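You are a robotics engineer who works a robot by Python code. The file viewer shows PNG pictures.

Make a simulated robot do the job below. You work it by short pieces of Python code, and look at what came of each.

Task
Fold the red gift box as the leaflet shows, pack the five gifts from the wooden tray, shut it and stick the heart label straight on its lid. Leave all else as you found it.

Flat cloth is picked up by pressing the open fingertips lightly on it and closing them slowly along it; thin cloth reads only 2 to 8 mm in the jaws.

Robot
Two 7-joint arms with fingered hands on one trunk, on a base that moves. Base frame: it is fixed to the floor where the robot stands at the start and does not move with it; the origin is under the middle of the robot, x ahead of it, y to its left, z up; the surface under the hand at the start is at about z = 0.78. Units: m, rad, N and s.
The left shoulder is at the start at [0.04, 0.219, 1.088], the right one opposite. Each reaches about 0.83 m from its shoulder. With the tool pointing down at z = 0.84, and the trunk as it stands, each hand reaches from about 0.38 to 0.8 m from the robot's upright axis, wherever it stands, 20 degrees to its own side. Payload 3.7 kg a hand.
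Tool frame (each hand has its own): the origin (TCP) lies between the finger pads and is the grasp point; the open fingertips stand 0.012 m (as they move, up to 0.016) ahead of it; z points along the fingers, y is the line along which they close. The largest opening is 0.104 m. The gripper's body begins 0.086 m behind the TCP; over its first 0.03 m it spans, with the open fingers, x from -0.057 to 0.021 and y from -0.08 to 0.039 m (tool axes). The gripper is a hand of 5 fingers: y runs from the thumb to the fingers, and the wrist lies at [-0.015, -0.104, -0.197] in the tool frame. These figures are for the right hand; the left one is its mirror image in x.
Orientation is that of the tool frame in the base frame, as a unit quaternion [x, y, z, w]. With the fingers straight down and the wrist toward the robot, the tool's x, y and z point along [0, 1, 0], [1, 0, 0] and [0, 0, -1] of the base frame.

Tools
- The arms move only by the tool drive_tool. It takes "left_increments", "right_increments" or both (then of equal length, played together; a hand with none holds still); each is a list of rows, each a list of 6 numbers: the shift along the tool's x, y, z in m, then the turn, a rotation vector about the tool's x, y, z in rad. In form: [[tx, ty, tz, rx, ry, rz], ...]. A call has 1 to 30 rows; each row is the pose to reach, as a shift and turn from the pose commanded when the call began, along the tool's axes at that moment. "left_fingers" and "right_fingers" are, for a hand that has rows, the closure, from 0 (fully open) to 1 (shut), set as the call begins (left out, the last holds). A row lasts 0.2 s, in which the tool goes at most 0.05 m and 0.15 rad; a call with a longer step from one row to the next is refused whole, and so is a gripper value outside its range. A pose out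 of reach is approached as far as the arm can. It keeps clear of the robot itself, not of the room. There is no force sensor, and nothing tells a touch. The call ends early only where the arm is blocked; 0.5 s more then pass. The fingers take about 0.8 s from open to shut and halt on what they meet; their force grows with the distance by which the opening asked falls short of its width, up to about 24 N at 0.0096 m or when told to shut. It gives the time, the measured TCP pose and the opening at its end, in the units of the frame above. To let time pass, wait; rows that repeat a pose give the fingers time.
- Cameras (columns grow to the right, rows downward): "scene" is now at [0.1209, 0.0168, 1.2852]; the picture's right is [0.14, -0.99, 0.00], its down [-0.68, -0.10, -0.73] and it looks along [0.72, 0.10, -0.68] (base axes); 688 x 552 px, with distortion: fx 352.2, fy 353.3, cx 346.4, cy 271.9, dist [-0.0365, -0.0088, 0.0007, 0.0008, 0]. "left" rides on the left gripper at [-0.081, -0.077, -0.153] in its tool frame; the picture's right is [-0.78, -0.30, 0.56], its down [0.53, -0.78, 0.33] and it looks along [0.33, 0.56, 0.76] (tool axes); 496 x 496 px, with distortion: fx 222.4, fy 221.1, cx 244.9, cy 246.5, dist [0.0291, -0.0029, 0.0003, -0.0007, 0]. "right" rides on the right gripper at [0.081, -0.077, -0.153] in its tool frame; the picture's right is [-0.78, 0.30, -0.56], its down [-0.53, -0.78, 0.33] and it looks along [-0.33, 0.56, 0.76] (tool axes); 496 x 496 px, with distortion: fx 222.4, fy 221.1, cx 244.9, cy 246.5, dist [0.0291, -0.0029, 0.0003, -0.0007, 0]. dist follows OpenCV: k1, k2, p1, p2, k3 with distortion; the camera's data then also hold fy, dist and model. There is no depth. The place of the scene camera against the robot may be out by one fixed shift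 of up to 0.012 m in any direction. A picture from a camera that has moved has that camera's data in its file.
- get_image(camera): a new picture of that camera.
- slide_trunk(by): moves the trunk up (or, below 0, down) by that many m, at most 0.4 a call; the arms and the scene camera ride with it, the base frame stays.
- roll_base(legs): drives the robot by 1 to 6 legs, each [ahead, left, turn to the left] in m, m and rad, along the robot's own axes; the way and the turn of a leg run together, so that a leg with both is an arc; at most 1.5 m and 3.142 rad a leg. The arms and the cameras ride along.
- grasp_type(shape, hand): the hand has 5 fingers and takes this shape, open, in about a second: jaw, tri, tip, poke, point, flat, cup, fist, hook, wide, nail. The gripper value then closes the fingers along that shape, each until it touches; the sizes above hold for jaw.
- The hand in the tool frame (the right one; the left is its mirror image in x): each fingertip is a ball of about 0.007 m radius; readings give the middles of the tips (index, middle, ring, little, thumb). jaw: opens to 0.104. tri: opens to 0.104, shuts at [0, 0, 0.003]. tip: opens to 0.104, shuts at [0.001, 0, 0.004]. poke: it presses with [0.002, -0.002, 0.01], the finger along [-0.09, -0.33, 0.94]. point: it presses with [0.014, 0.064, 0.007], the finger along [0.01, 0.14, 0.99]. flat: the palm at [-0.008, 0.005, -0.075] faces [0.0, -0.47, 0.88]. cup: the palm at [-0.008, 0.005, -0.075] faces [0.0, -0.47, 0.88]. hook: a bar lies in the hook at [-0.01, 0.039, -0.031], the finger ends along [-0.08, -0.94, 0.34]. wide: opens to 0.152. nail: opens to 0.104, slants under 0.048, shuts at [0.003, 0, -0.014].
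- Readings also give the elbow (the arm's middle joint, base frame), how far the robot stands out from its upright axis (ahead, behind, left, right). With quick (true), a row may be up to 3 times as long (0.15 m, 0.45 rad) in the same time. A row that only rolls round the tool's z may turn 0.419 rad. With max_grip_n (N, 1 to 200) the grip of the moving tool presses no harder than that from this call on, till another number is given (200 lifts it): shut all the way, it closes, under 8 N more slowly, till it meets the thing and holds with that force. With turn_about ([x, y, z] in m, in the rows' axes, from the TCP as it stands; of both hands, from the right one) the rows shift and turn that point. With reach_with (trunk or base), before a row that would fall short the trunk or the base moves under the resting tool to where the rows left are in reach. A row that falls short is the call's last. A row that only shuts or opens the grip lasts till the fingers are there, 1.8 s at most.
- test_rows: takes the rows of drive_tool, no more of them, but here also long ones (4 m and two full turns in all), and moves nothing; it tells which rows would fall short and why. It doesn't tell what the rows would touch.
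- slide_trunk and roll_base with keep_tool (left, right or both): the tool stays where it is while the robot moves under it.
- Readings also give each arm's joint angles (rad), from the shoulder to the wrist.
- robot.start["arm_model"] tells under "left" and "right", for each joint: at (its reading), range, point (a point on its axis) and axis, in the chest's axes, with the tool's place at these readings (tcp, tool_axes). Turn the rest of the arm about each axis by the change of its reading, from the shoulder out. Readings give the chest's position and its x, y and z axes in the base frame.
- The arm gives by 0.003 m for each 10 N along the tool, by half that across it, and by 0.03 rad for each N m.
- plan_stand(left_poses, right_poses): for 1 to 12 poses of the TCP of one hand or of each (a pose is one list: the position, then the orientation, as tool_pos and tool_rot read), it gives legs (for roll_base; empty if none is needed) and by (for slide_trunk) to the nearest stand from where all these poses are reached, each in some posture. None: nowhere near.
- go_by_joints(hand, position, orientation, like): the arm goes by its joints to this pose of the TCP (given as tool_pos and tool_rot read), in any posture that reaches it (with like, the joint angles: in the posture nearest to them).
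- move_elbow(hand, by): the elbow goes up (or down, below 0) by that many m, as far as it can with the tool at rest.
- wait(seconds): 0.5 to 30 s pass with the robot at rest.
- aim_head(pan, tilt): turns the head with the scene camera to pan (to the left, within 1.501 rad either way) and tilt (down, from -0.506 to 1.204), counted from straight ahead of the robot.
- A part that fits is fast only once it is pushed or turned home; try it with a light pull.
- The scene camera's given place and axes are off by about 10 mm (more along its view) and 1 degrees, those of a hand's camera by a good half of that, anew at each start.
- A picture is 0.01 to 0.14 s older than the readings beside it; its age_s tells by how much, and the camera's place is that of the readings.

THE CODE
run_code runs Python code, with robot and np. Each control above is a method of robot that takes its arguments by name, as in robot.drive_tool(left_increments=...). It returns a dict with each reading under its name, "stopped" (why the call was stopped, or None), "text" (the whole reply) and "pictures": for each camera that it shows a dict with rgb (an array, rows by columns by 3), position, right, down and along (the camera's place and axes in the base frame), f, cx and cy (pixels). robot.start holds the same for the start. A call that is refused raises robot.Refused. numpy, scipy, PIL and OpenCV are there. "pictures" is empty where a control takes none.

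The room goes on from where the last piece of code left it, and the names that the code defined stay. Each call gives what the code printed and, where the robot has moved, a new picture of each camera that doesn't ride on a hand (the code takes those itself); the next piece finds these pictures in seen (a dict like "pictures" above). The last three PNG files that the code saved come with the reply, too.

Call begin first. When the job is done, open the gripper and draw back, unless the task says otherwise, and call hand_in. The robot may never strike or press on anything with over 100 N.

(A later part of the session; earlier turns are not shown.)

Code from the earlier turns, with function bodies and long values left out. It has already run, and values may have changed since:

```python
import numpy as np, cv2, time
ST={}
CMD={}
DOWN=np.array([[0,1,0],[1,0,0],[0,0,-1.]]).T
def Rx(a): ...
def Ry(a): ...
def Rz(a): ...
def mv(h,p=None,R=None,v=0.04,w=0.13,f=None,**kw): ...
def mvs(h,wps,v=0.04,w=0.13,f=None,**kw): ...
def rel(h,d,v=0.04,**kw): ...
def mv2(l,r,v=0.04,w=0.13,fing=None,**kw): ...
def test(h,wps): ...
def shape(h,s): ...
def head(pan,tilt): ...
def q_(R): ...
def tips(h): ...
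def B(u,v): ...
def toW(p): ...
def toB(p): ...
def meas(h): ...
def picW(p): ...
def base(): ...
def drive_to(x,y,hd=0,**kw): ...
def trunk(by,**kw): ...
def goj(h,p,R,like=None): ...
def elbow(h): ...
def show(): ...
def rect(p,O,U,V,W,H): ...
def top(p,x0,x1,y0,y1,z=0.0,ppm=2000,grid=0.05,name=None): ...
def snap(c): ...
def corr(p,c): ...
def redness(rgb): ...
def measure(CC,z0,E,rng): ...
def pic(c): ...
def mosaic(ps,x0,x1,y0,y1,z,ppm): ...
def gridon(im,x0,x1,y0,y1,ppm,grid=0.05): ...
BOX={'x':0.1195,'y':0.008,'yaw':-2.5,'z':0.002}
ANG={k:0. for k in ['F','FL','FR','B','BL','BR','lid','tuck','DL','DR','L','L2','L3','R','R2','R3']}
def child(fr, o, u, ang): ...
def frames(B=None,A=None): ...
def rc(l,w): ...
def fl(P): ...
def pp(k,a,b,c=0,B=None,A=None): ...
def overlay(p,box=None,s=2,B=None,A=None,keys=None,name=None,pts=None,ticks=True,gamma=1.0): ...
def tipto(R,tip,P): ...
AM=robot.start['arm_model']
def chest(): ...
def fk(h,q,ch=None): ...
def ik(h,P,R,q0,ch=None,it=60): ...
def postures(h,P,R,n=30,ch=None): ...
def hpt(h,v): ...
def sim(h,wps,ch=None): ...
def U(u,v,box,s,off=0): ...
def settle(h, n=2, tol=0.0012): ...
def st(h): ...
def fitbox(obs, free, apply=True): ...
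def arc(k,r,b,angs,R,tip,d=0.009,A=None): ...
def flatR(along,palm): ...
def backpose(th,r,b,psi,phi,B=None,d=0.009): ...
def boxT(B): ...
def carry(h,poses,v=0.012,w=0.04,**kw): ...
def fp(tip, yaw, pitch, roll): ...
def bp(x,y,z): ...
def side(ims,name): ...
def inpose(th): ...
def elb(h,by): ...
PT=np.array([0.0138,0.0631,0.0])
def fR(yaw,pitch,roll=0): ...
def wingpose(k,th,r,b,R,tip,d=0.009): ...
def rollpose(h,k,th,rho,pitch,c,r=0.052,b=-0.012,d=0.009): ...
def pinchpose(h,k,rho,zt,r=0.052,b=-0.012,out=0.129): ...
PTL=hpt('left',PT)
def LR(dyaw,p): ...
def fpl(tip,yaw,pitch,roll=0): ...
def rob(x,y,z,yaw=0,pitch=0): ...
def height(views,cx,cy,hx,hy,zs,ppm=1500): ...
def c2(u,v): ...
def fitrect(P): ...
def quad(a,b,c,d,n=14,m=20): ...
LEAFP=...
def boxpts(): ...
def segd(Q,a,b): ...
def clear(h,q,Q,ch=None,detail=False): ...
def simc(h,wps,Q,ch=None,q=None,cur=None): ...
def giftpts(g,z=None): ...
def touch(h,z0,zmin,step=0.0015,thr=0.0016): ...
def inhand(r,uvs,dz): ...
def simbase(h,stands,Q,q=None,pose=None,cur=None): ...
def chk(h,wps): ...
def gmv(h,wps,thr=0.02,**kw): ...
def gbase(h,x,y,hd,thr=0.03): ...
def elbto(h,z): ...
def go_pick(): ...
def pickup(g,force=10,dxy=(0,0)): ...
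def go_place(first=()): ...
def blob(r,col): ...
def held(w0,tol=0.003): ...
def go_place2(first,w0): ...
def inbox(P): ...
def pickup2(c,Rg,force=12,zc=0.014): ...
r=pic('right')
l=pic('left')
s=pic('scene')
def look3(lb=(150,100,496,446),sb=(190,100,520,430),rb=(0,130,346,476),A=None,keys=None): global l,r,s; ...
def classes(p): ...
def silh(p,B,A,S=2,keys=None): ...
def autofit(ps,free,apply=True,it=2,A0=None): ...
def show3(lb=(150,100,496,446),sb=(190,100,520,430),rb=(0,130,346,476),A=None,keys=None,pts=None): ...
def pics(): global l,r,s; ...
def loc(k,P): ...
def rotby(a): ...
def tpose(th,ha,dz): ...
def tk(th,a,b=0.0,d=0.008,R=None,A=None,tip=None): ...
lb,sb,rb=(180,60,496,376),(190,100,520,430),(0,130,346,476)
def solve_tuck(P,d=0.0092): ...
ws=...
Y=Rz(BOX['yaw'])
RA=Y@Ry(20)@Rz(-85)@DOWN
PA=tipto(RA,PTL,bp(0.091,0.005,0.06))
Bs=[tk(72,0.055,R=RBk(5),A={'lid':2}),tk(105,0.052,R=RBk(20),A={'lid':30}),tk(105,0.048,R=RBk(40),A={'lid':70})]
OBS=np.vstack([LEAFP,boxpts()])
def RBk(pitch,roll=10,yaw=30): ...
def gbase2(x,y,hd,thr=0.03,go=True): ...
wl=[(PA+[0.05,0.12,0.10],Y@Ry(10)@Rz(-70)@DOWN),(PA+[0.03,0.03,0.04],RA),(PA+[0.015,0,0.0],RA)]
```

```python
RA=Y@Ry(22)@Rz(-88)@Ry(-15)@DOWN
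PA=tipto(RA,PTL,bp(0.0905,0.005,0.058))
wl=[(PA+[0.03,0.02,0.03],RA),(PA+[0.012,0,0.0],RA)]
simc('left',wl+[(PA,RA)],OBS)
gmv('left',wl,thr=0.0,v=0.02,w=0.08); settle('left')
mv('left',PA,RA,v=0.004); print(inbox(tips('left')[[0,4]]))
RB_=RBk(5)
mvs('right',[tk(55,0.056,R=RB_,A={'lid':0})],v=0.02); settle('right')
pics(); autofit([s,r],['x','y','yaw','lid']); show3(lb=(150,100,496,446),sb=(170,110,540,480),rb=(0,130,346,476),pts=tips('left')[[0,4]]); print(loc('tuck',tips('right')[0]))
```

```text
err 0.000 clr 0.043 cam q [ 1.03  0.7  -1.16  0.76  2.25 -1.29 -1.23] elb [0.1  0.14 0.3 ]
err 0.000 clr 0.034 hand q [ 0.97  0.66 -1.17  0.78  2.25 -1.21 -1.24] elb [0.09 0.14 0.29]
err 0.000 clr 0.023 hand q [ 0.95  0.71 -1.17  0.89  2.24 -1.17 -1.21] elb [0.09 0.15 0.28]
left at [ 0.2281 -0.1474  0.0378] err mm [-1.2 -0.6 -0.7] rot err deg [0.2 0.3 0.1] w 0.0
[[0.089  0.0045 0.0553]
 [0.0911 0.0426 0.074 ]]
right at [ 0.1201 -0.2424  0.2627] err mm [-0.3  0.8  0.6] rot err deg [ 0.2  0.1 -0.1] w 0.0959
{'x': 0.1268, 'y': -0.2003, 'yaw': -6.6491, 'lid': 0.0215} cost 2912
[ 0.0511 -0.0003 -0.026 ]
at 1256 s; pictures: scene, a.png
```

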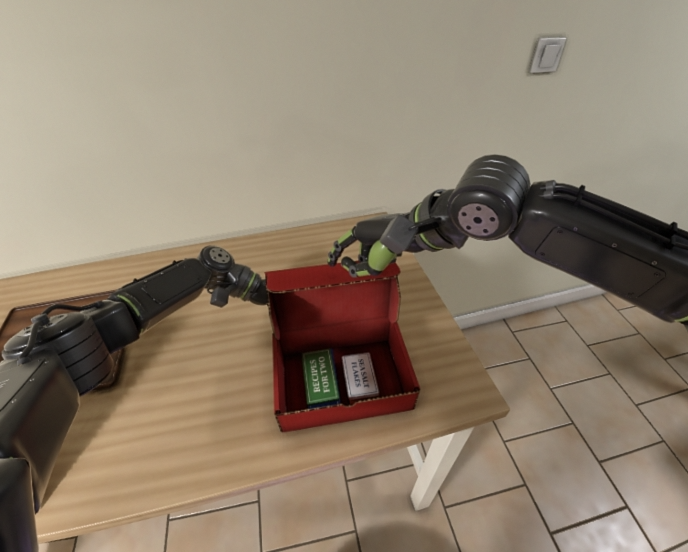

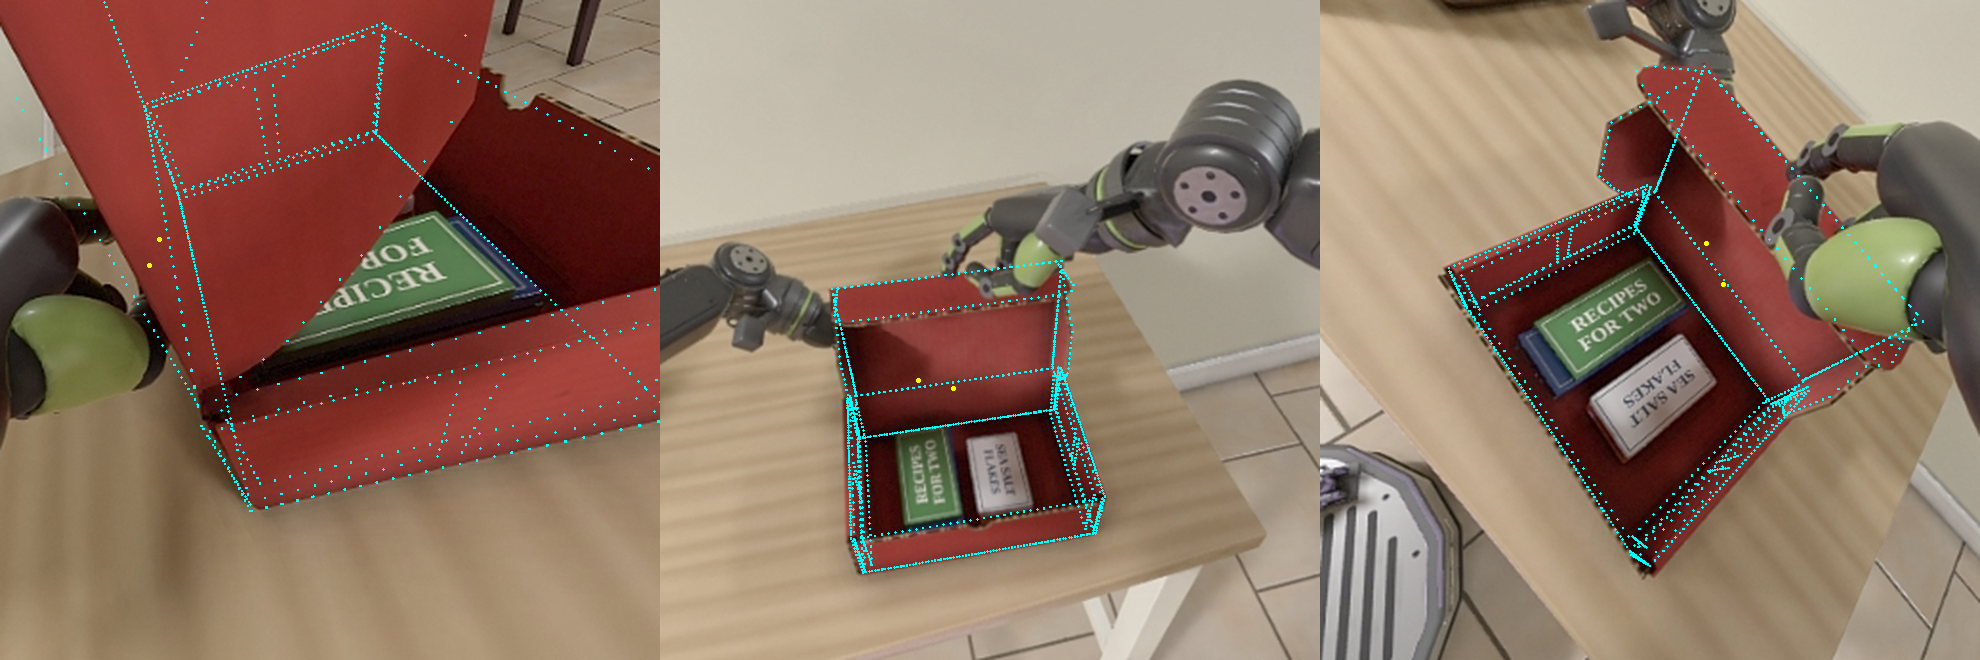

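```python
def bw(lam,th,a,pitch,ff=0.003,b=0.0):
    A={'lid':lam,'tuck':th}; R=RBk(pitch); n=frames(None,A)['tuck'][3]
    return (tipto(R,PT,pp('tuck',a,b,-0.0092+ff,A=A)),R)
ws=[bw(0,72,0.057,5,0),bw(1,85,0.056,5,0.001),bw(2,95,0.055,5,0.002),bw(4,103,0.054,5,0.003)]
ws+=[bw(lam,104,np.interp(lam,[4,70],[0.054,0.049]),np.interp(lam,[4,70],[5,32]),0.0035) for lam in (10,16,22,28,35)]
print(test('right',ws)[:80])
mvs('right',ws,v=0.005,w=0.05)
pics(); autofit([s,r],['x','y','yaw','lid'],A0={'lid':32,'tuck':103}); ANG['tuck']=float(solve_tuck(tips('right')[0])); print(ANG['tuck'],loc('tuck',tips('right')[0]),inbox(tips('left')[0]),meas('left')[0]-CMD['left'][0])
show3(lb=(200,60,496,356),sb=(170,110,540,480),rb=(0,130,346,476))
```

```text
every row is in reach
right fingertips at the last pose, as now bent (base frame
right at [ 0.0353 -0.2291  0.1503] err mm [-0.8  1.9  0.2] rot err deg [0.1 0.  0.1] w 0.0
{'x': 0.126, 'y': -0.1997, 'yaw': -6.227, 'lid': -5.044} cost 5810
122.5 [ 0.1542  0.0006 -0.0095] [0.0892 0.0016 0.0553] [-0.0017 -0.001  -0.0007]
at 1264 s; pictures: scene, a.png
```

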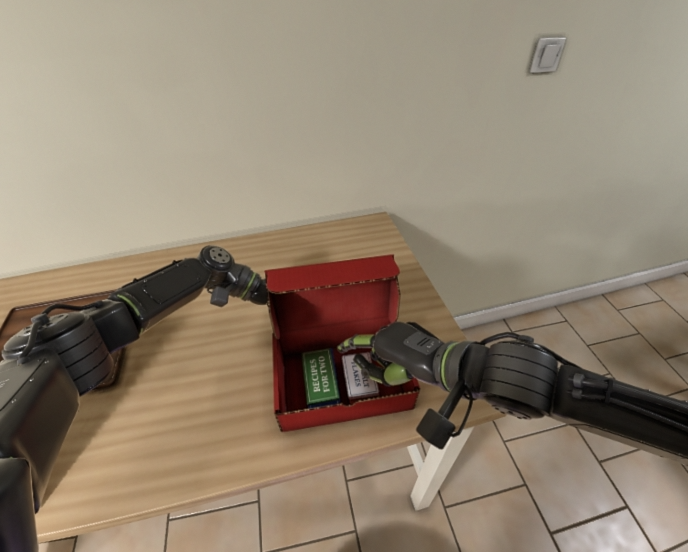

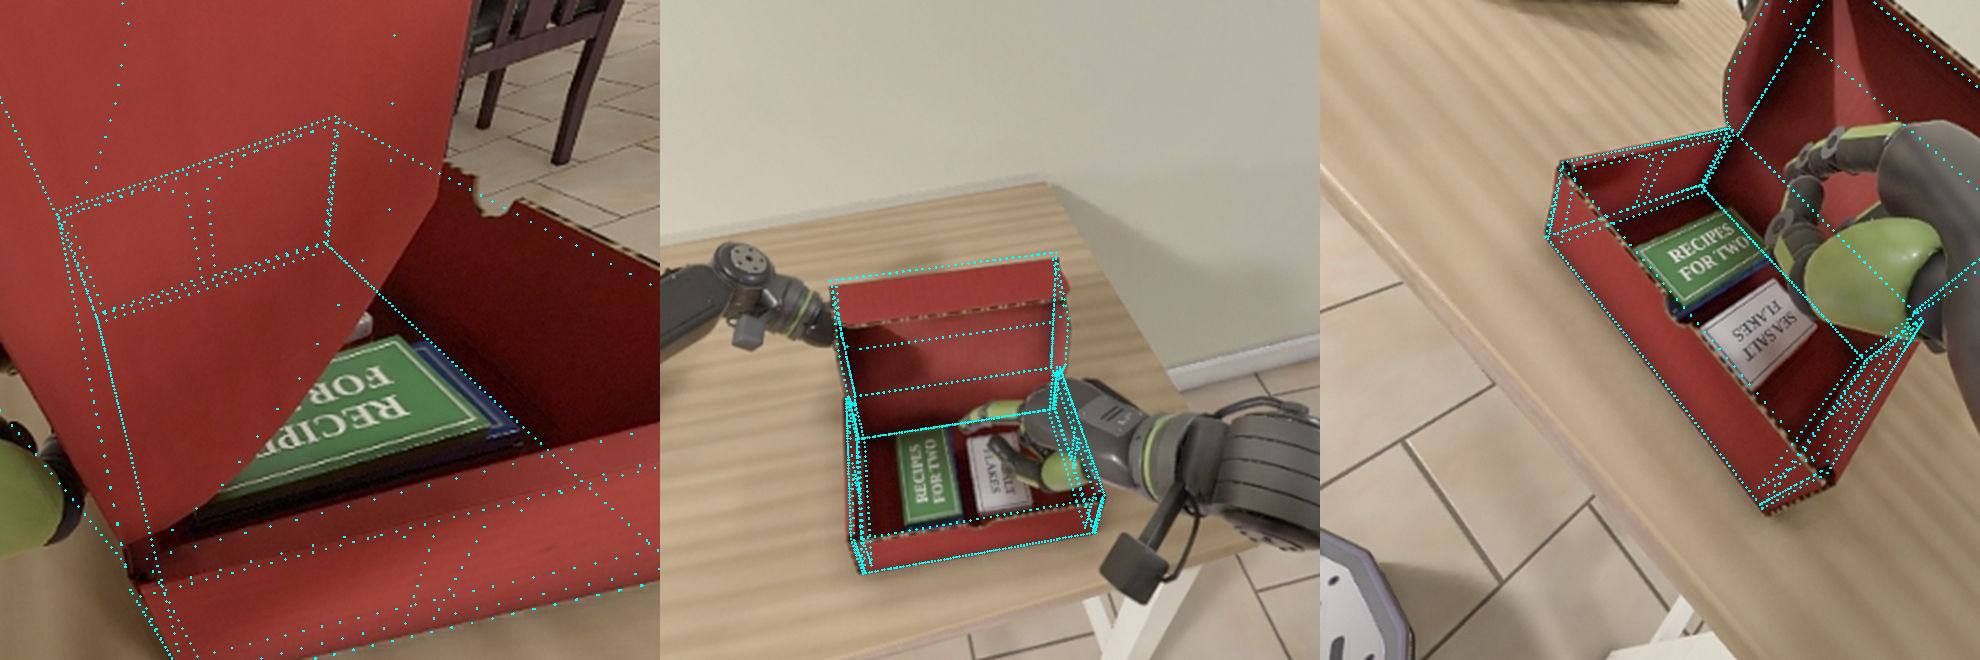

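```python
ANG['tuck']=74; ANG['lid']=0
lb,sb,rb=(200,60,496,356),(170,110,540,480),(0,130,346,476)
autofit([s,r],['x','y','yaw','lid','F'])
EF=((0.0745,-0.1),(0.0745,0.1))
fitbox([(l,'F',*EF,U(600,226,lb,660/296)),(l,'F',*EF,U(540,205,lb,660/296)),(r,'F',*EF,U(1620,237,rb,660/346,1320)),(r,'F',*EF,U(1760,410,rb,660/346,1320))],['F'])
RBf=RBk(32)
def bt(bx,by,z,R): return (tipto(R,PT,bp(bx,by,z)),R)
mvs('right',[bt(-0.115,0,0.125,RBf),bt(-0.11,0,0.05,RBf)],v=0.015); settle('right')
PF=pp('F',0.05,0,-0.0095); print(inbox(PF))
mv('right',tipto(RBf,PT,PF),RBf,v=0.004)
pics(); show3(lb=lb,sb=sb,rb=rb); print(inbox(tips('right')))
```

```text
{'x': 0.1261, 'y': -0.2009, 'yaw': -6.4522, 'lid': 3.2508, 'F': 88.7414} cost 6830
{'F': 84.3906} res px [ 3.6  1.8 -2.6 -0.9]
right at [-0.0246 -0.2209  0.0131] err mm [ 1.6  0.3 -1.4] rot err deg [-0.1  0.1  0.2] w 0.0
[-0.0928  0.      0.0488]
right at [-0.0097 -0.2207  0.0161] err mm [-0.5  2.4  0.7] rot err deg [-0.2 -0.3  0.2] w 0.0
[[-0.0954  0.0016  0.0488]
 [-0.1542 -0.0688  0.0568]
 [-0.1496 -0.0854  0.0579]
 [-0.1442 -0.0968  0.0596]
 [-0.1302 -0.0183  0.0559]]
at 1270 s; pictures: scene, a.png
```

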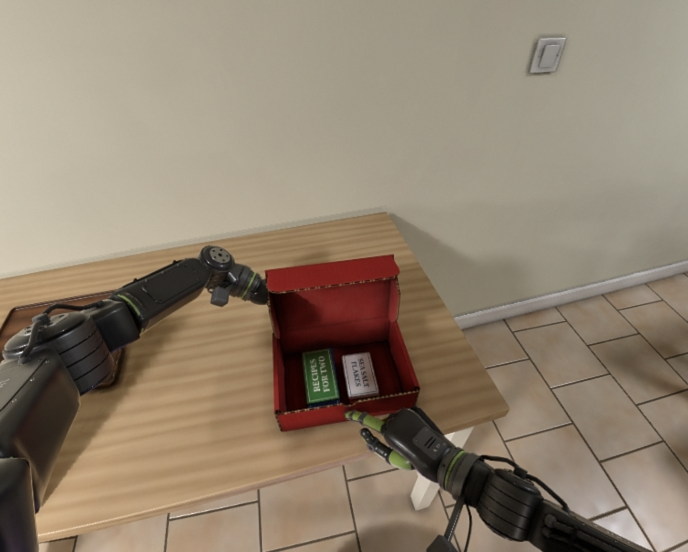

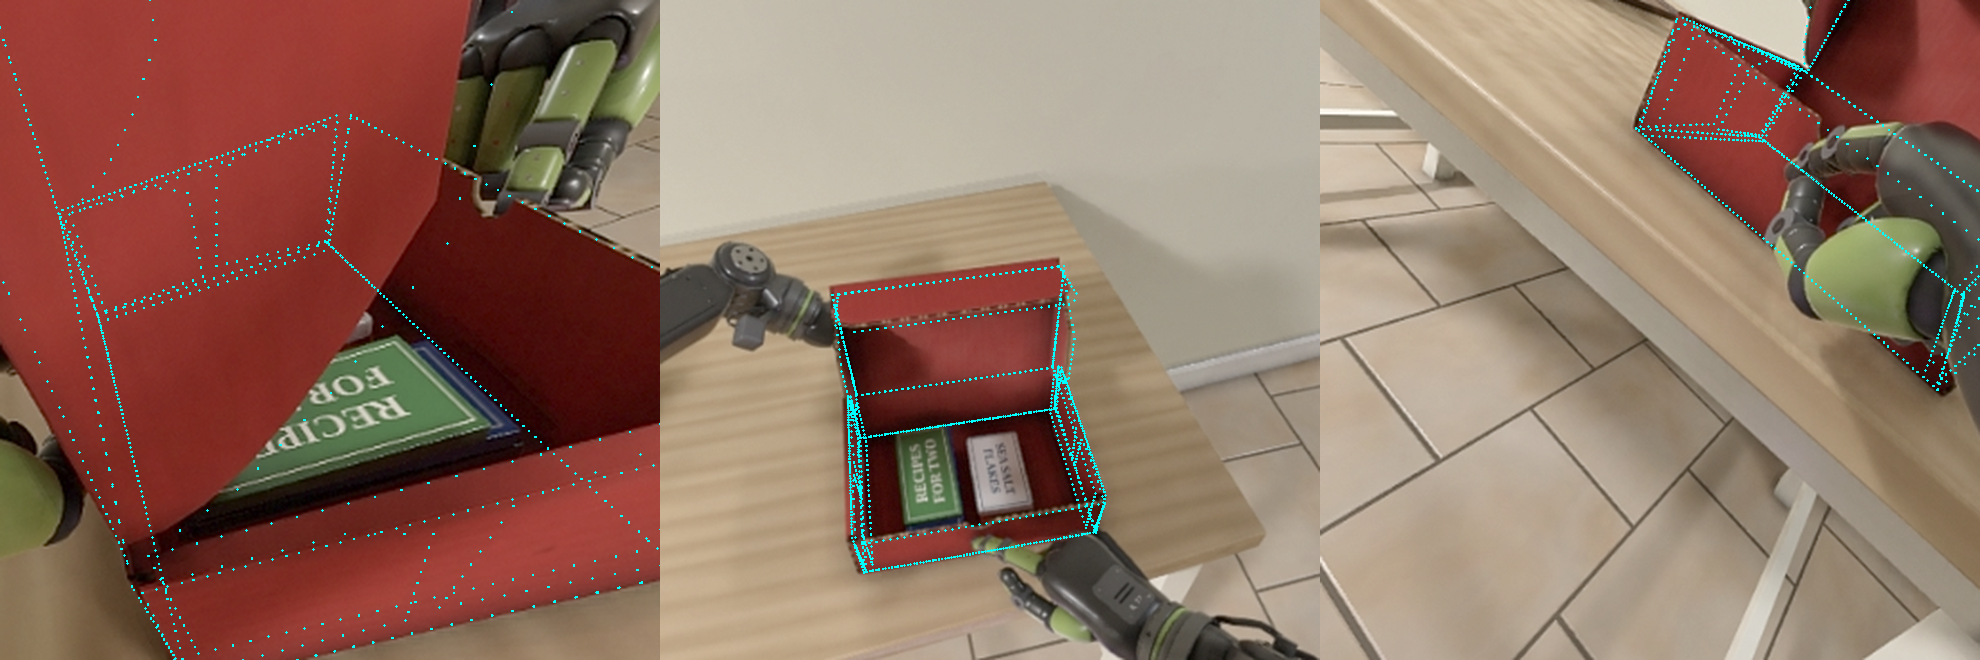

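```python
ANG['lid']=0; ANG['F']=85.5
rel('right',Y@np.array([0.004,0,0]),v=0.003)
def aw(lam,r_,ff=0.0,b=0.003,R=None):
    R=RA if R is None else R
    return (tipto(R,PTL,pp('lid',r_,b,-0.009+ff,A={'lid':lam})),R)
w0=[(CMD['left'][0]+Y@np.array([0.01,0,0]),RA),aw(0,0.08,-0.01)]
ws=[aw(lam,0.08,ff) for lam,ff in [(0,0),(7,0.001),(14,0.002),(21,0.003),(28,0.003),(35,0.003)]]
simc('left',w0+ws,LEAFP); print(test('left',w0+ws)[:60])
mvs('left',w0,v=0.02); settle('left')
mvs('left',ws,v=0.005)
print(loc('lid',tips('left')[0]),ST['left_fingertips'][0],meas('right')[0]-CMD['right'][0])
pics(); autofit([s,r,l],['x','y','yaw','lid'],A0={'lid':28}); print(loc('lid',tips('left')[0])); show3(lb=(150,100,496,446),sb=sb,rb=(100,0,446,346))
```

```text
right at [-0.0071 -0.2219  0.0155] err mm [-2.   1.7  0.1] rot err deg [-0.3 -0.4  0.3] w 0.0959
err 0.000 clr 0.080 hand q [ 0.97  0.65 -1.16  0.77  2.24 -1.22 -1.25] elb [0.09 0.13 0.29]
err 0.000 clr 0.104 hand q [ 1.09  0.8  -1.17  1.04  2.22 -1.23 -1.  ] elb [0.1  0.17 0.33]
err 0.000 clr 0.114 elb q [ 1.08  0.83 -1.17  1.11  2.22 -1.2  -0.98] elb [0.1  0.18 0.33]
err 0.000 clr 0.108 elb q [ 1.06  0.86 -1.17  1.18  2.22 -1.17 -0.95] elb [0.09 0.19 0.33]
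err 0.000 clr 0.103 elb q [ 1.05  0.89 -1.17  1.25  2.22 -1.14 -0.93] elb [0.09 0.2  0.33]
err 0.000 clr 0.099 elb q [ 1.03  0.91 -1.17  1.31  2.21 -1.1  -0.91] elb [0.09 0.21 0.33]
err 0.000 clr 0.096 elb q [ 1.01  0.93 -1.18  1.35  2.21 -1.08 -0.9 ] elb [0.08 0.21 0.33]
err 0.000 clr 0.094 elb q [ 0.99  0.95 -1.18  1.39  2.21 -1.05 -0.89] elb [0.08 0.22 0.33]
every row is in reach
left fingertips at the last pose, as n
left at [ 0.2406 -0.1507  0.1362] err mm [-0.8 -1.5 -0.5] rot err deg [0.2 0.3 0.1] w 0.0
left at [ 0.1845 -0.1413  0.1292] err mm [3.1 1.1 1.4] rot err deg [-0.1  0.1  0.6] w 0.0
[0.0707 0.0047 0.0379] [-0.0143, 0.0628, 0.0] [-0.0013  0.0011  0.0009]
{'x': 0.1267, 'y': -0.2012, 'yaw': -6.1583, 'lid': 32.8629} cost 5019
[ 0.0803  0.0047 -0.006 ]
at 1277 s; pictures: scene, a.png
```

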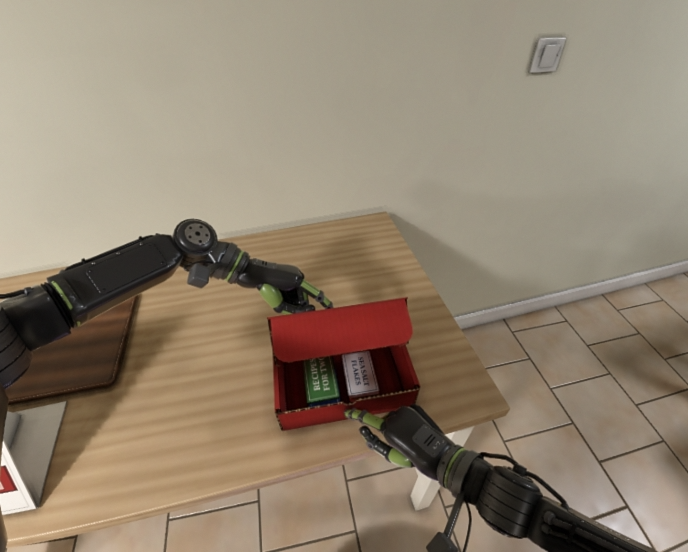

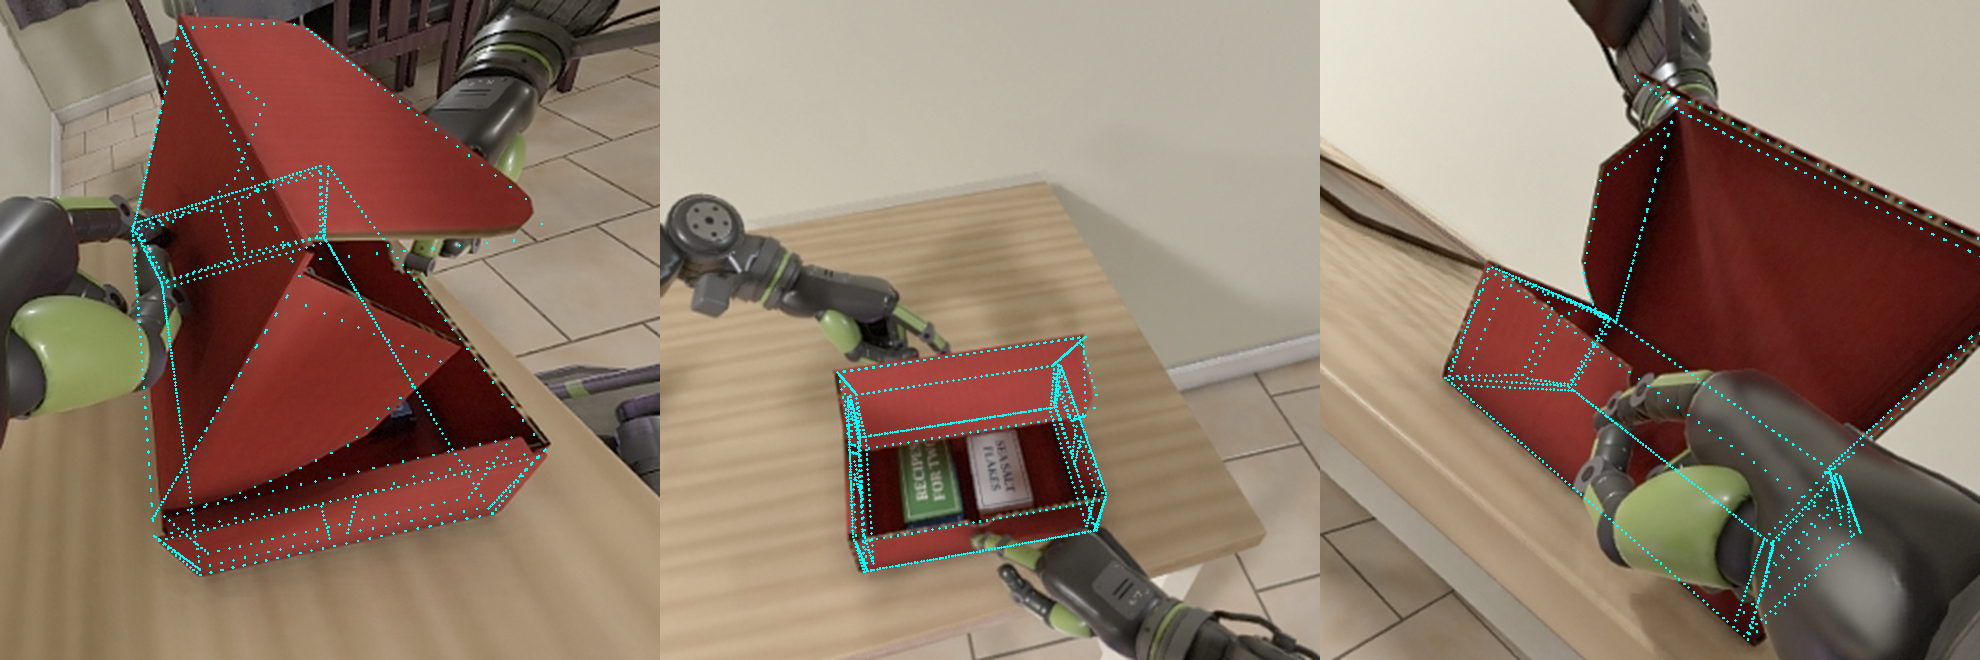

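```python
ws=[aw(lam,r_,0.004) for lam,r_ in [(40,0.076),(46,0.07),(52,0.064)]]
mvs('left',ws,v=0.004)
pics(); autofit([s,r,l],['x','y','yaw','B','lid','tuck'],A0={'lid':50}); print(loc('lid',tips('left')[0]),meas('right')[0]-CMD['right'][0]); show3(lb=(150,100,496,446),sb=(230,250,450,470),rb=(100,0,446,346))
side([overlay(l,(200,200,496,496),3,keys=[],gamma=0.7),overlay(r,(130,0,496,400),2.2,keys=[],gamma=0.6)],'b.png')
```

```text
left at [ 0.1745 -0.1404  0.1052] err mm [-0.2  1.4  2.7] rot err deg [-0.7  0.2  0.3] w 0.0
{'x': 0.1278, 'y': -0.2026, 'yaw': -5.9061, 'B': 92.0229, 'lid': 44.9848, 'tuck': 80.1221} cost 3963
[ 0.064   0.006  -0.0068] [-0.0015  0.0009  0.0005]
at 1280 s; pictures: scene, a.png, b.png
```

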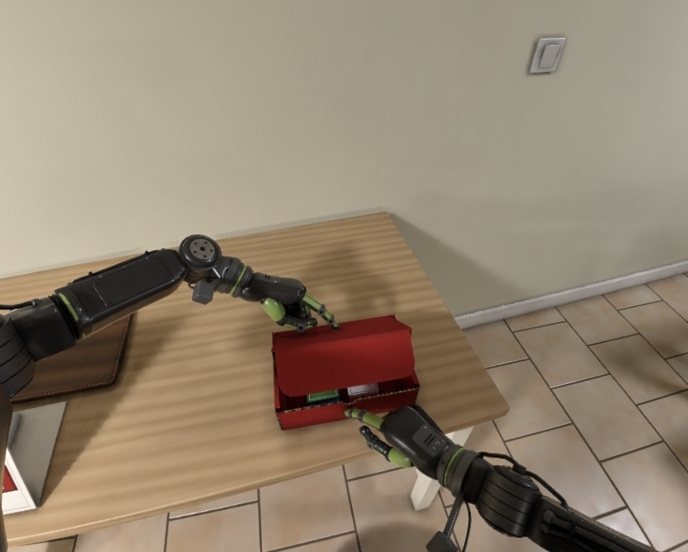

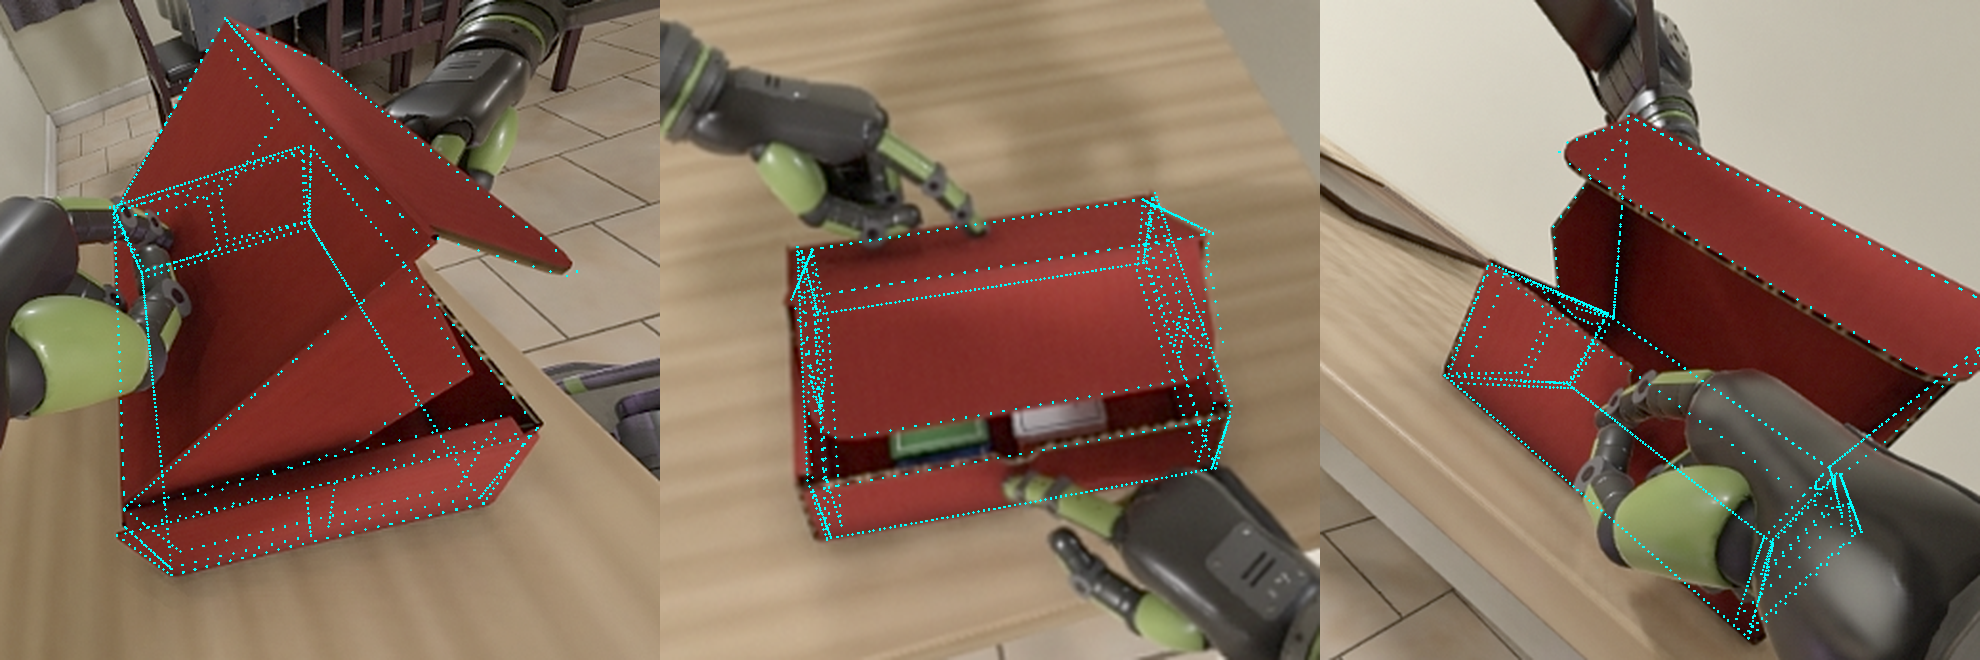

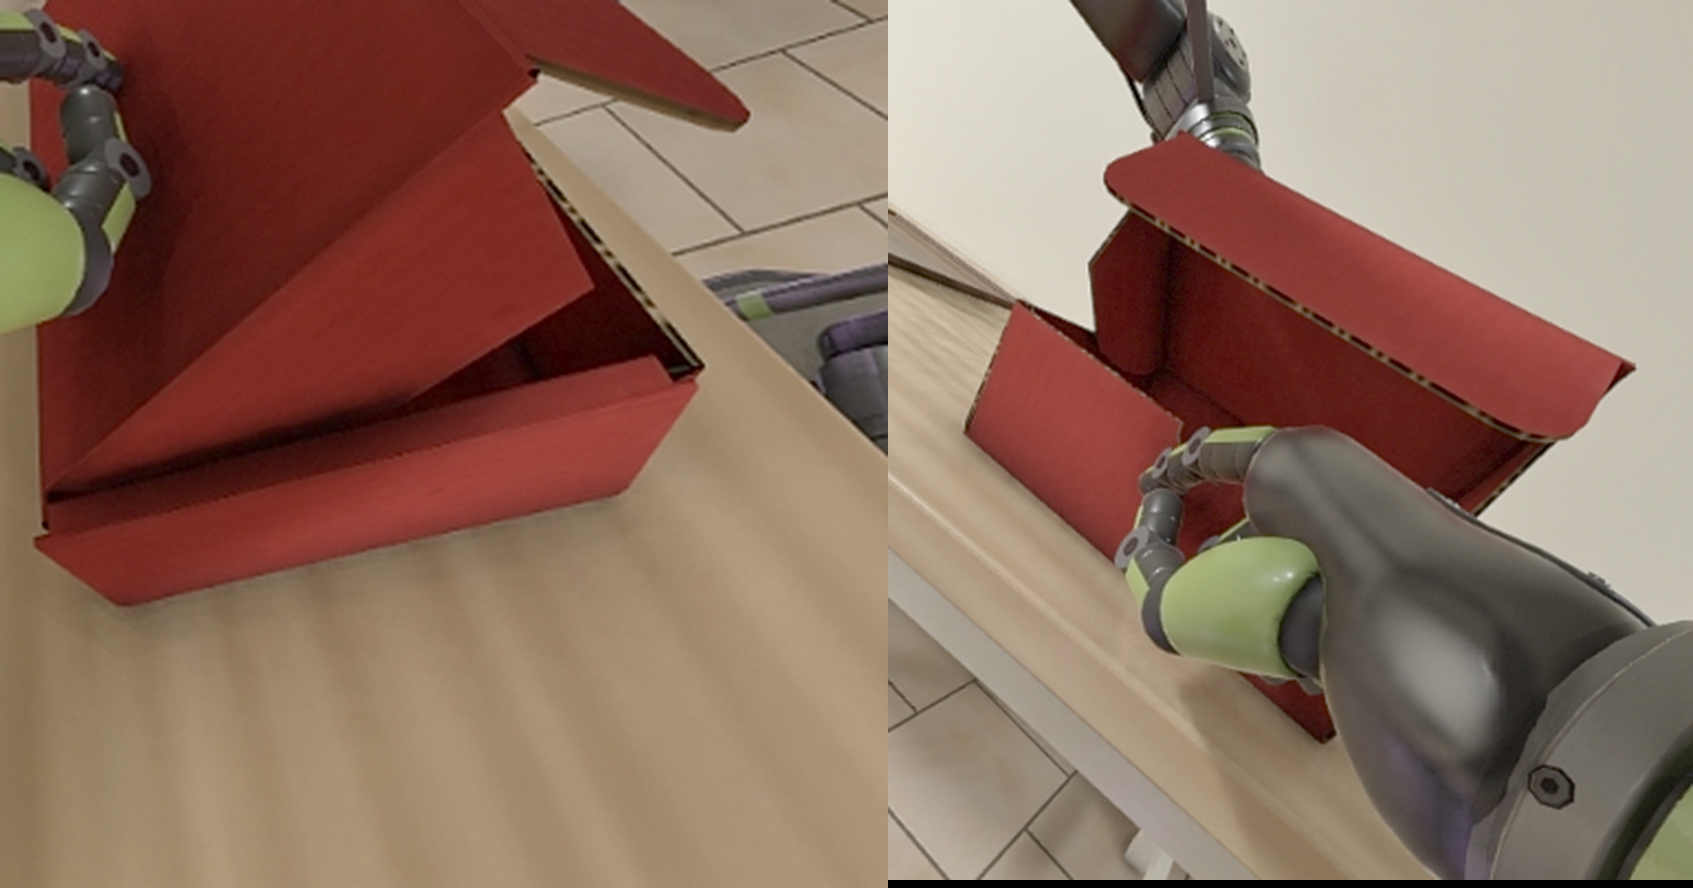

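```python
Y=Rz(BOX['yaw'])
ws=[aw(lam,r_,0.0045) for lam,r_ in [(49,0.058),(54,0.052)]]
mvs('left',ws,v=0.003)
pics(); autofit([s,r,l],['x','y','yaw','B','lid','tuck'],A0={'lid':54}); print(loc('lid',tips('left')[0]))
RBf=RBk(32)
Pt=pp('tuck',0.052,0,-0.0092-0.012); print(inbox(Pt),inbox(pp('tuck',0.07,0)))
mvs('right',[bt(-0.128,0,0.052,RBf),bt(-0.132,0,inbox(Pt)[2],RBf),(tipto(RBf,PT,Pt),RBf)],v=0.012); settle('right')
pics(); autofit([s,r,l],['x','y','yaw','B','lid','tuck']); print(loc('lid',tips('left')[0]),loc('tuck',tips('right')[0])); show3(lb=(150,100,496,446),sb=(230,250,450,470),rb=(60,100,406,446))
```

```text
left at [ 0.1772 -0.1429  0.0935] err mm [1.6 0.  3.3] rot err deg [-0.8  0.2  0.2] w 0.0959
{'x': 0.1282, 'y': -0.2026, 'yaw': -5.8174, 'B': 92.6534, 'lid': 52.0545, 'tuck': 79.8153} cost 5309
[ 0.0532  0.0036 -0.0078]
[-0.1018  0.      0.142 ] [-0.0998 -0.      0.1142]
right at [-0.0168 -0.2229  0.1083] err mm [-1.6  3.1 -0.2] rot err deg [-0.4  0.1  0.2] w 0.0959
{'x': 0.128, 'y': -0.2024, 'yaw': -5.9893, 'B': 91.5435, 'lid': 55.0127, 'tuck': 81.2869} cost 2060
[ 0.0532  0.0042 -0.0076] [ 0.0471 -0.0016 -0.0257]
at 1286 s; pictures: scene, a.png
```

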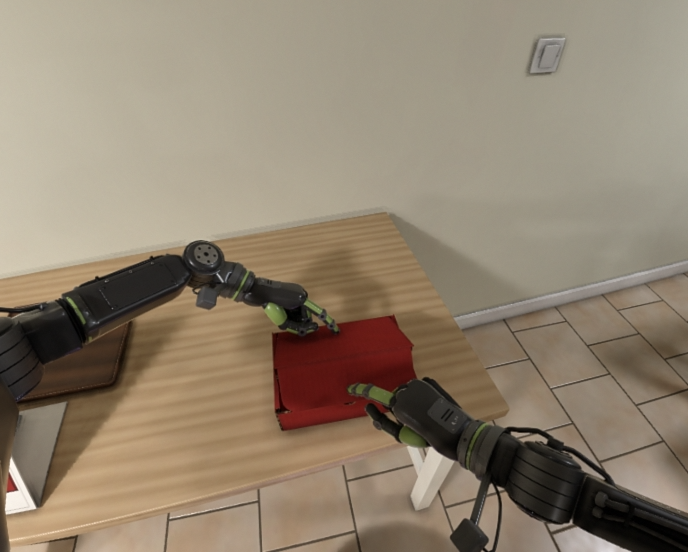

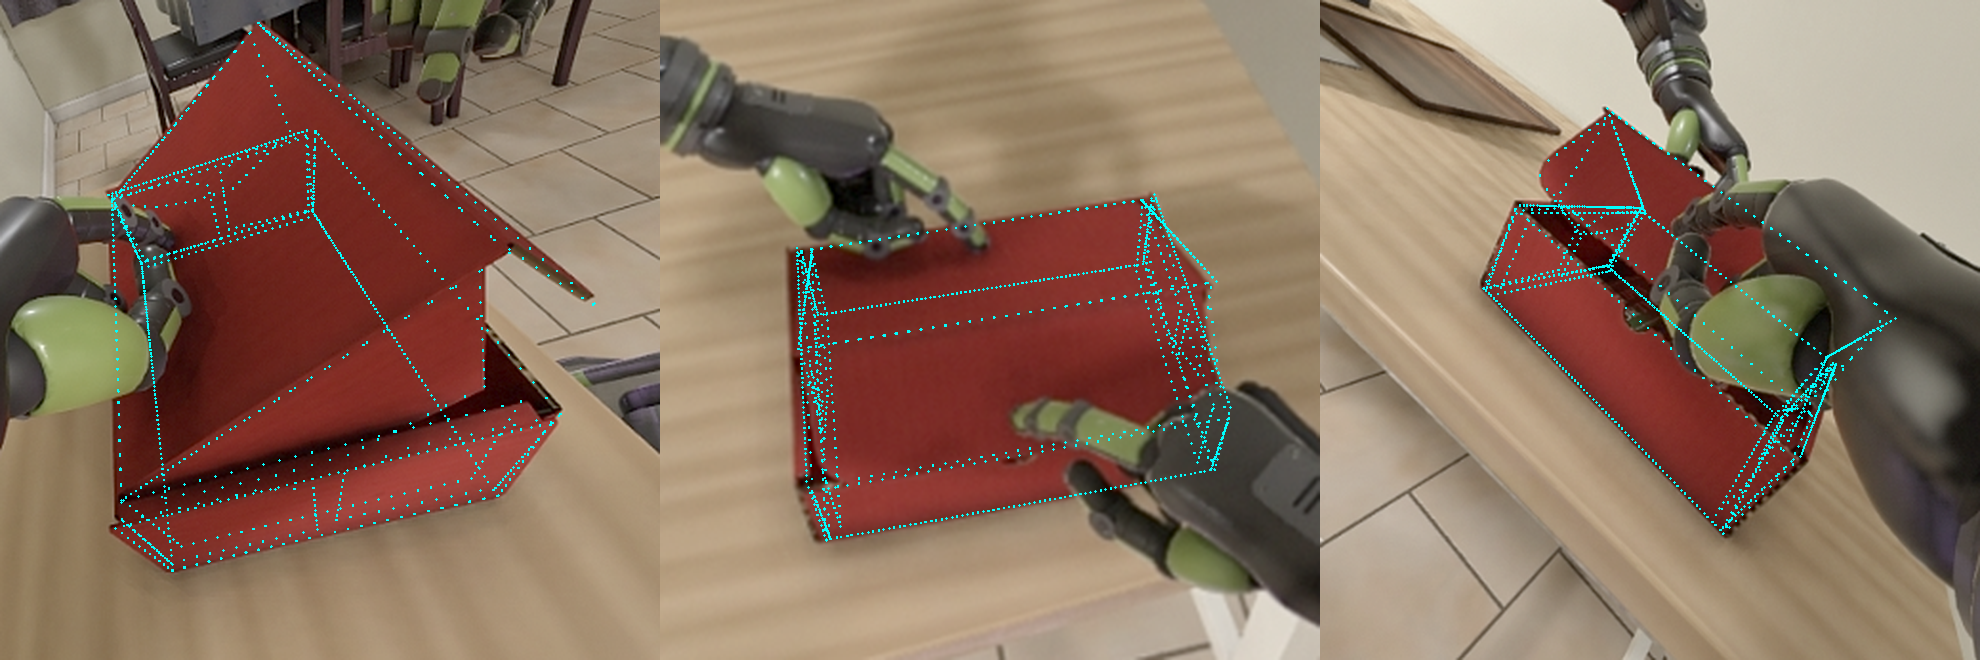

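```python
def both(lam,th,a,r_,ffa=0.003,ffb=0.002,n=4):
    A={'lid':lam,'tuck':th}
    pb=(tipto(RBf,PT,pp('tuck',a,0,-0.0092+ffb,A=A)),RBf)
    return aw(lam,r_,ffa),pb
for lam,th,a,r_,fa,fb in [(55,80,0.048,0.053,0.0045,0.0),(55.5,88,0.048,0.053,0.0045,0.001),(56,96,0.047,0.053,0.0045,0.002),(58,103,0.046,0.053,0.0045,0.003)]:
    L_,R_=both(lam,th,a,r_,fa,fb); mv2(L_,R_,v=0.003,verbose=False)
pics(); autofit([s,r,l],['x','y','yaw','B','lid','tuck'],A0={'lid':58,'tuck':102}); print(loc('lid',tips('left')[0]),loc('tuck',tips('right')[0]),'tip',inbox(pp('tuck',0.07,0))); show3(lb=(280,130,496,346),sb=(230,250,450,470),rb=(100,120,346,366))
print(meas('left')[0]-CMD['left'][0],meas('right')[0]-CMD['right'][0])
```

```text
{'x': 0.1267, 'y': -0.2017, 'yaw': -5.8605, 'B': 91.9312, 'lid': 59.9722, 'tuck': 113.4638} cost 1955
[ 0.0525  0.0031 -0.008 ] [ 0.0369  0.0014 -0.0142] tip [-0.0647 -0.      0.0772]
[-0.0006  0.0005  0.0001] [-0.0018  0.0017  0.0011]
at 1291 s; pictures: scene, a.png
```

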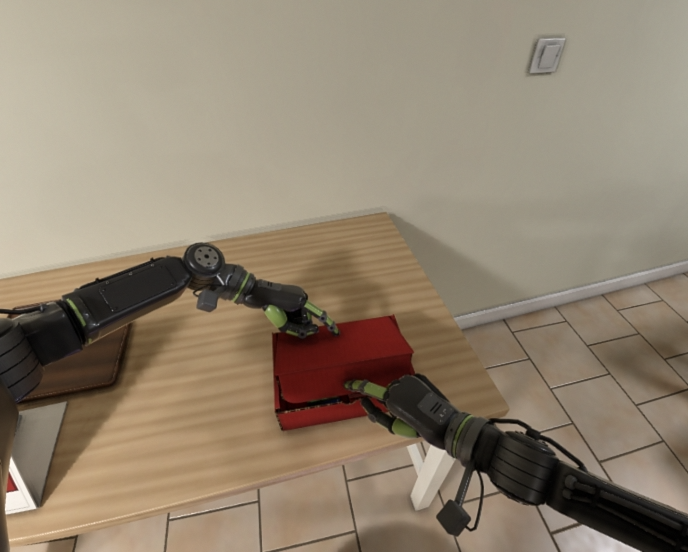

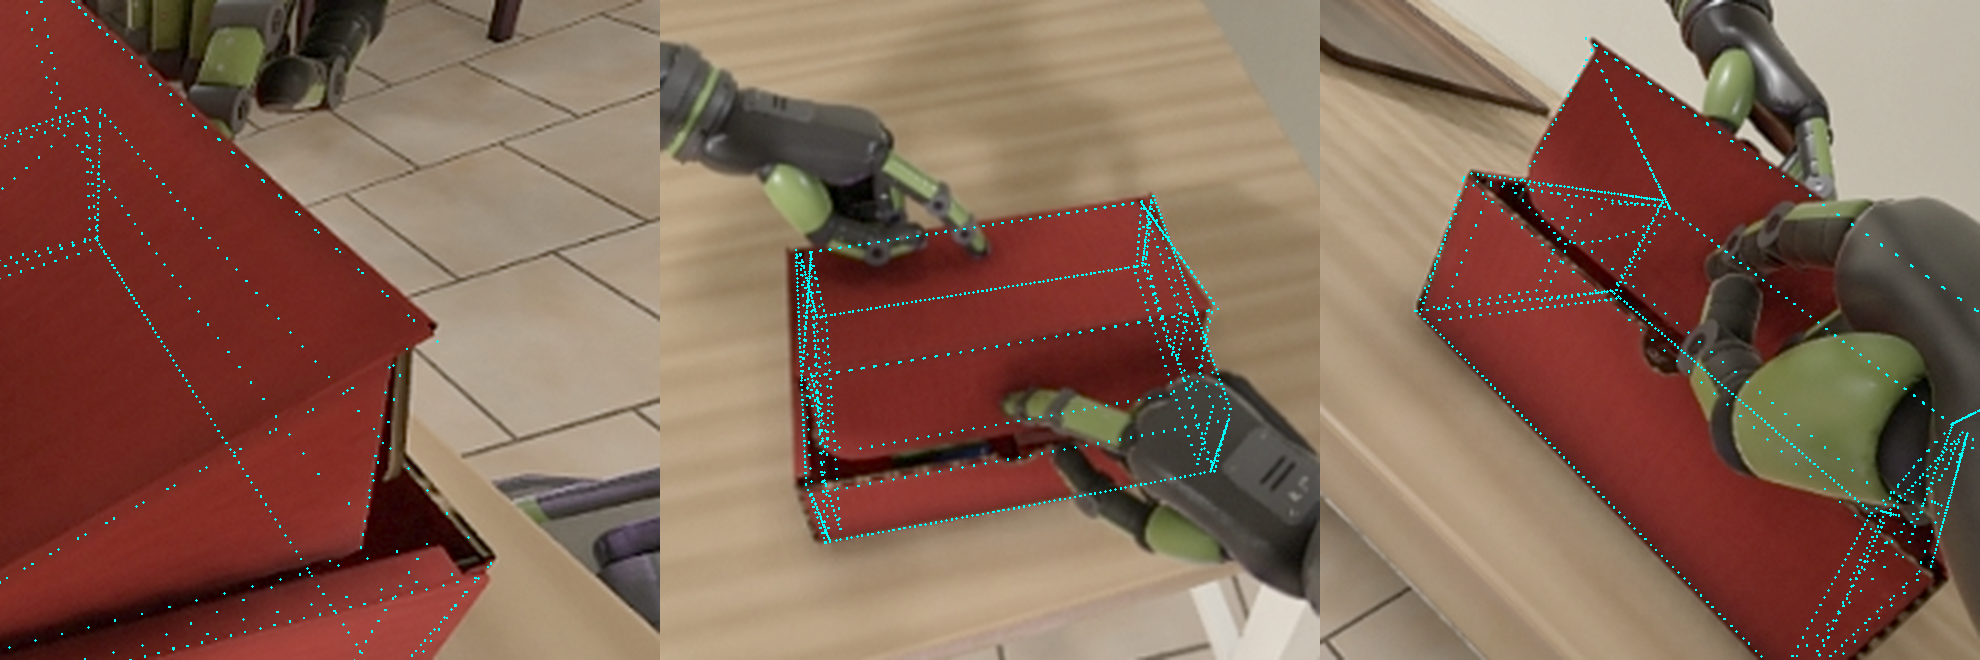

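```python
ANG['tuck']=float(solve_tuck(tips('right')[0])); print(ANG['tuck'],loc('tuck',tips('right')[0]))
for lam,th,a,r_,fa,fb in [(63,104,0.038,0.053,0.002,0.002),(66,103,0.038,0.053,0.003,0.002),(69,102,0.038,0.053,0.004,0.002)]:
    L_,R_=both(lam,th,a,r_,fa,fb); mv2(L_,R_,v=0.003,verbose=False)
pics(); autofit([s,r,l],['x','y','yaw','B','lid'],A0={'lid':69,'tuck':102}); ANG['tuck']=float(solve_tuck(tips('right')[0])); print(ANG['tuck'],loc('lid',tips('left')[0]),loc('tuck',tips('right')[0]),'tip',inbox(pp('tuck',0.07,0))); show3(lb=(280,130,496,346),sb=(230,250,450,470),rb=(100,120,346,366),keys=[])
print(meas('left')[0]-CMD['left'][0],meas('right')[0]-CMD['right'][0])
```

```text
106.0 [ 0.0384  0.0014 -0.0093]
{'x': 0.1272, 'y': -0.2027, 'yaw': -5.9369, 'B': 91.6484, 'lid': 69.299} cost 2337
101.5 [ 0.0536  0.0052 -0.0081] [ 0.0382  0.0008 -0.0093] tip [-0.0775 -0.      0.0555]
[0.0007 0.0008 0.0029] [-0.0015 -0.0002  0.0002]
at 1294 s; pictures: scene, a.png
```

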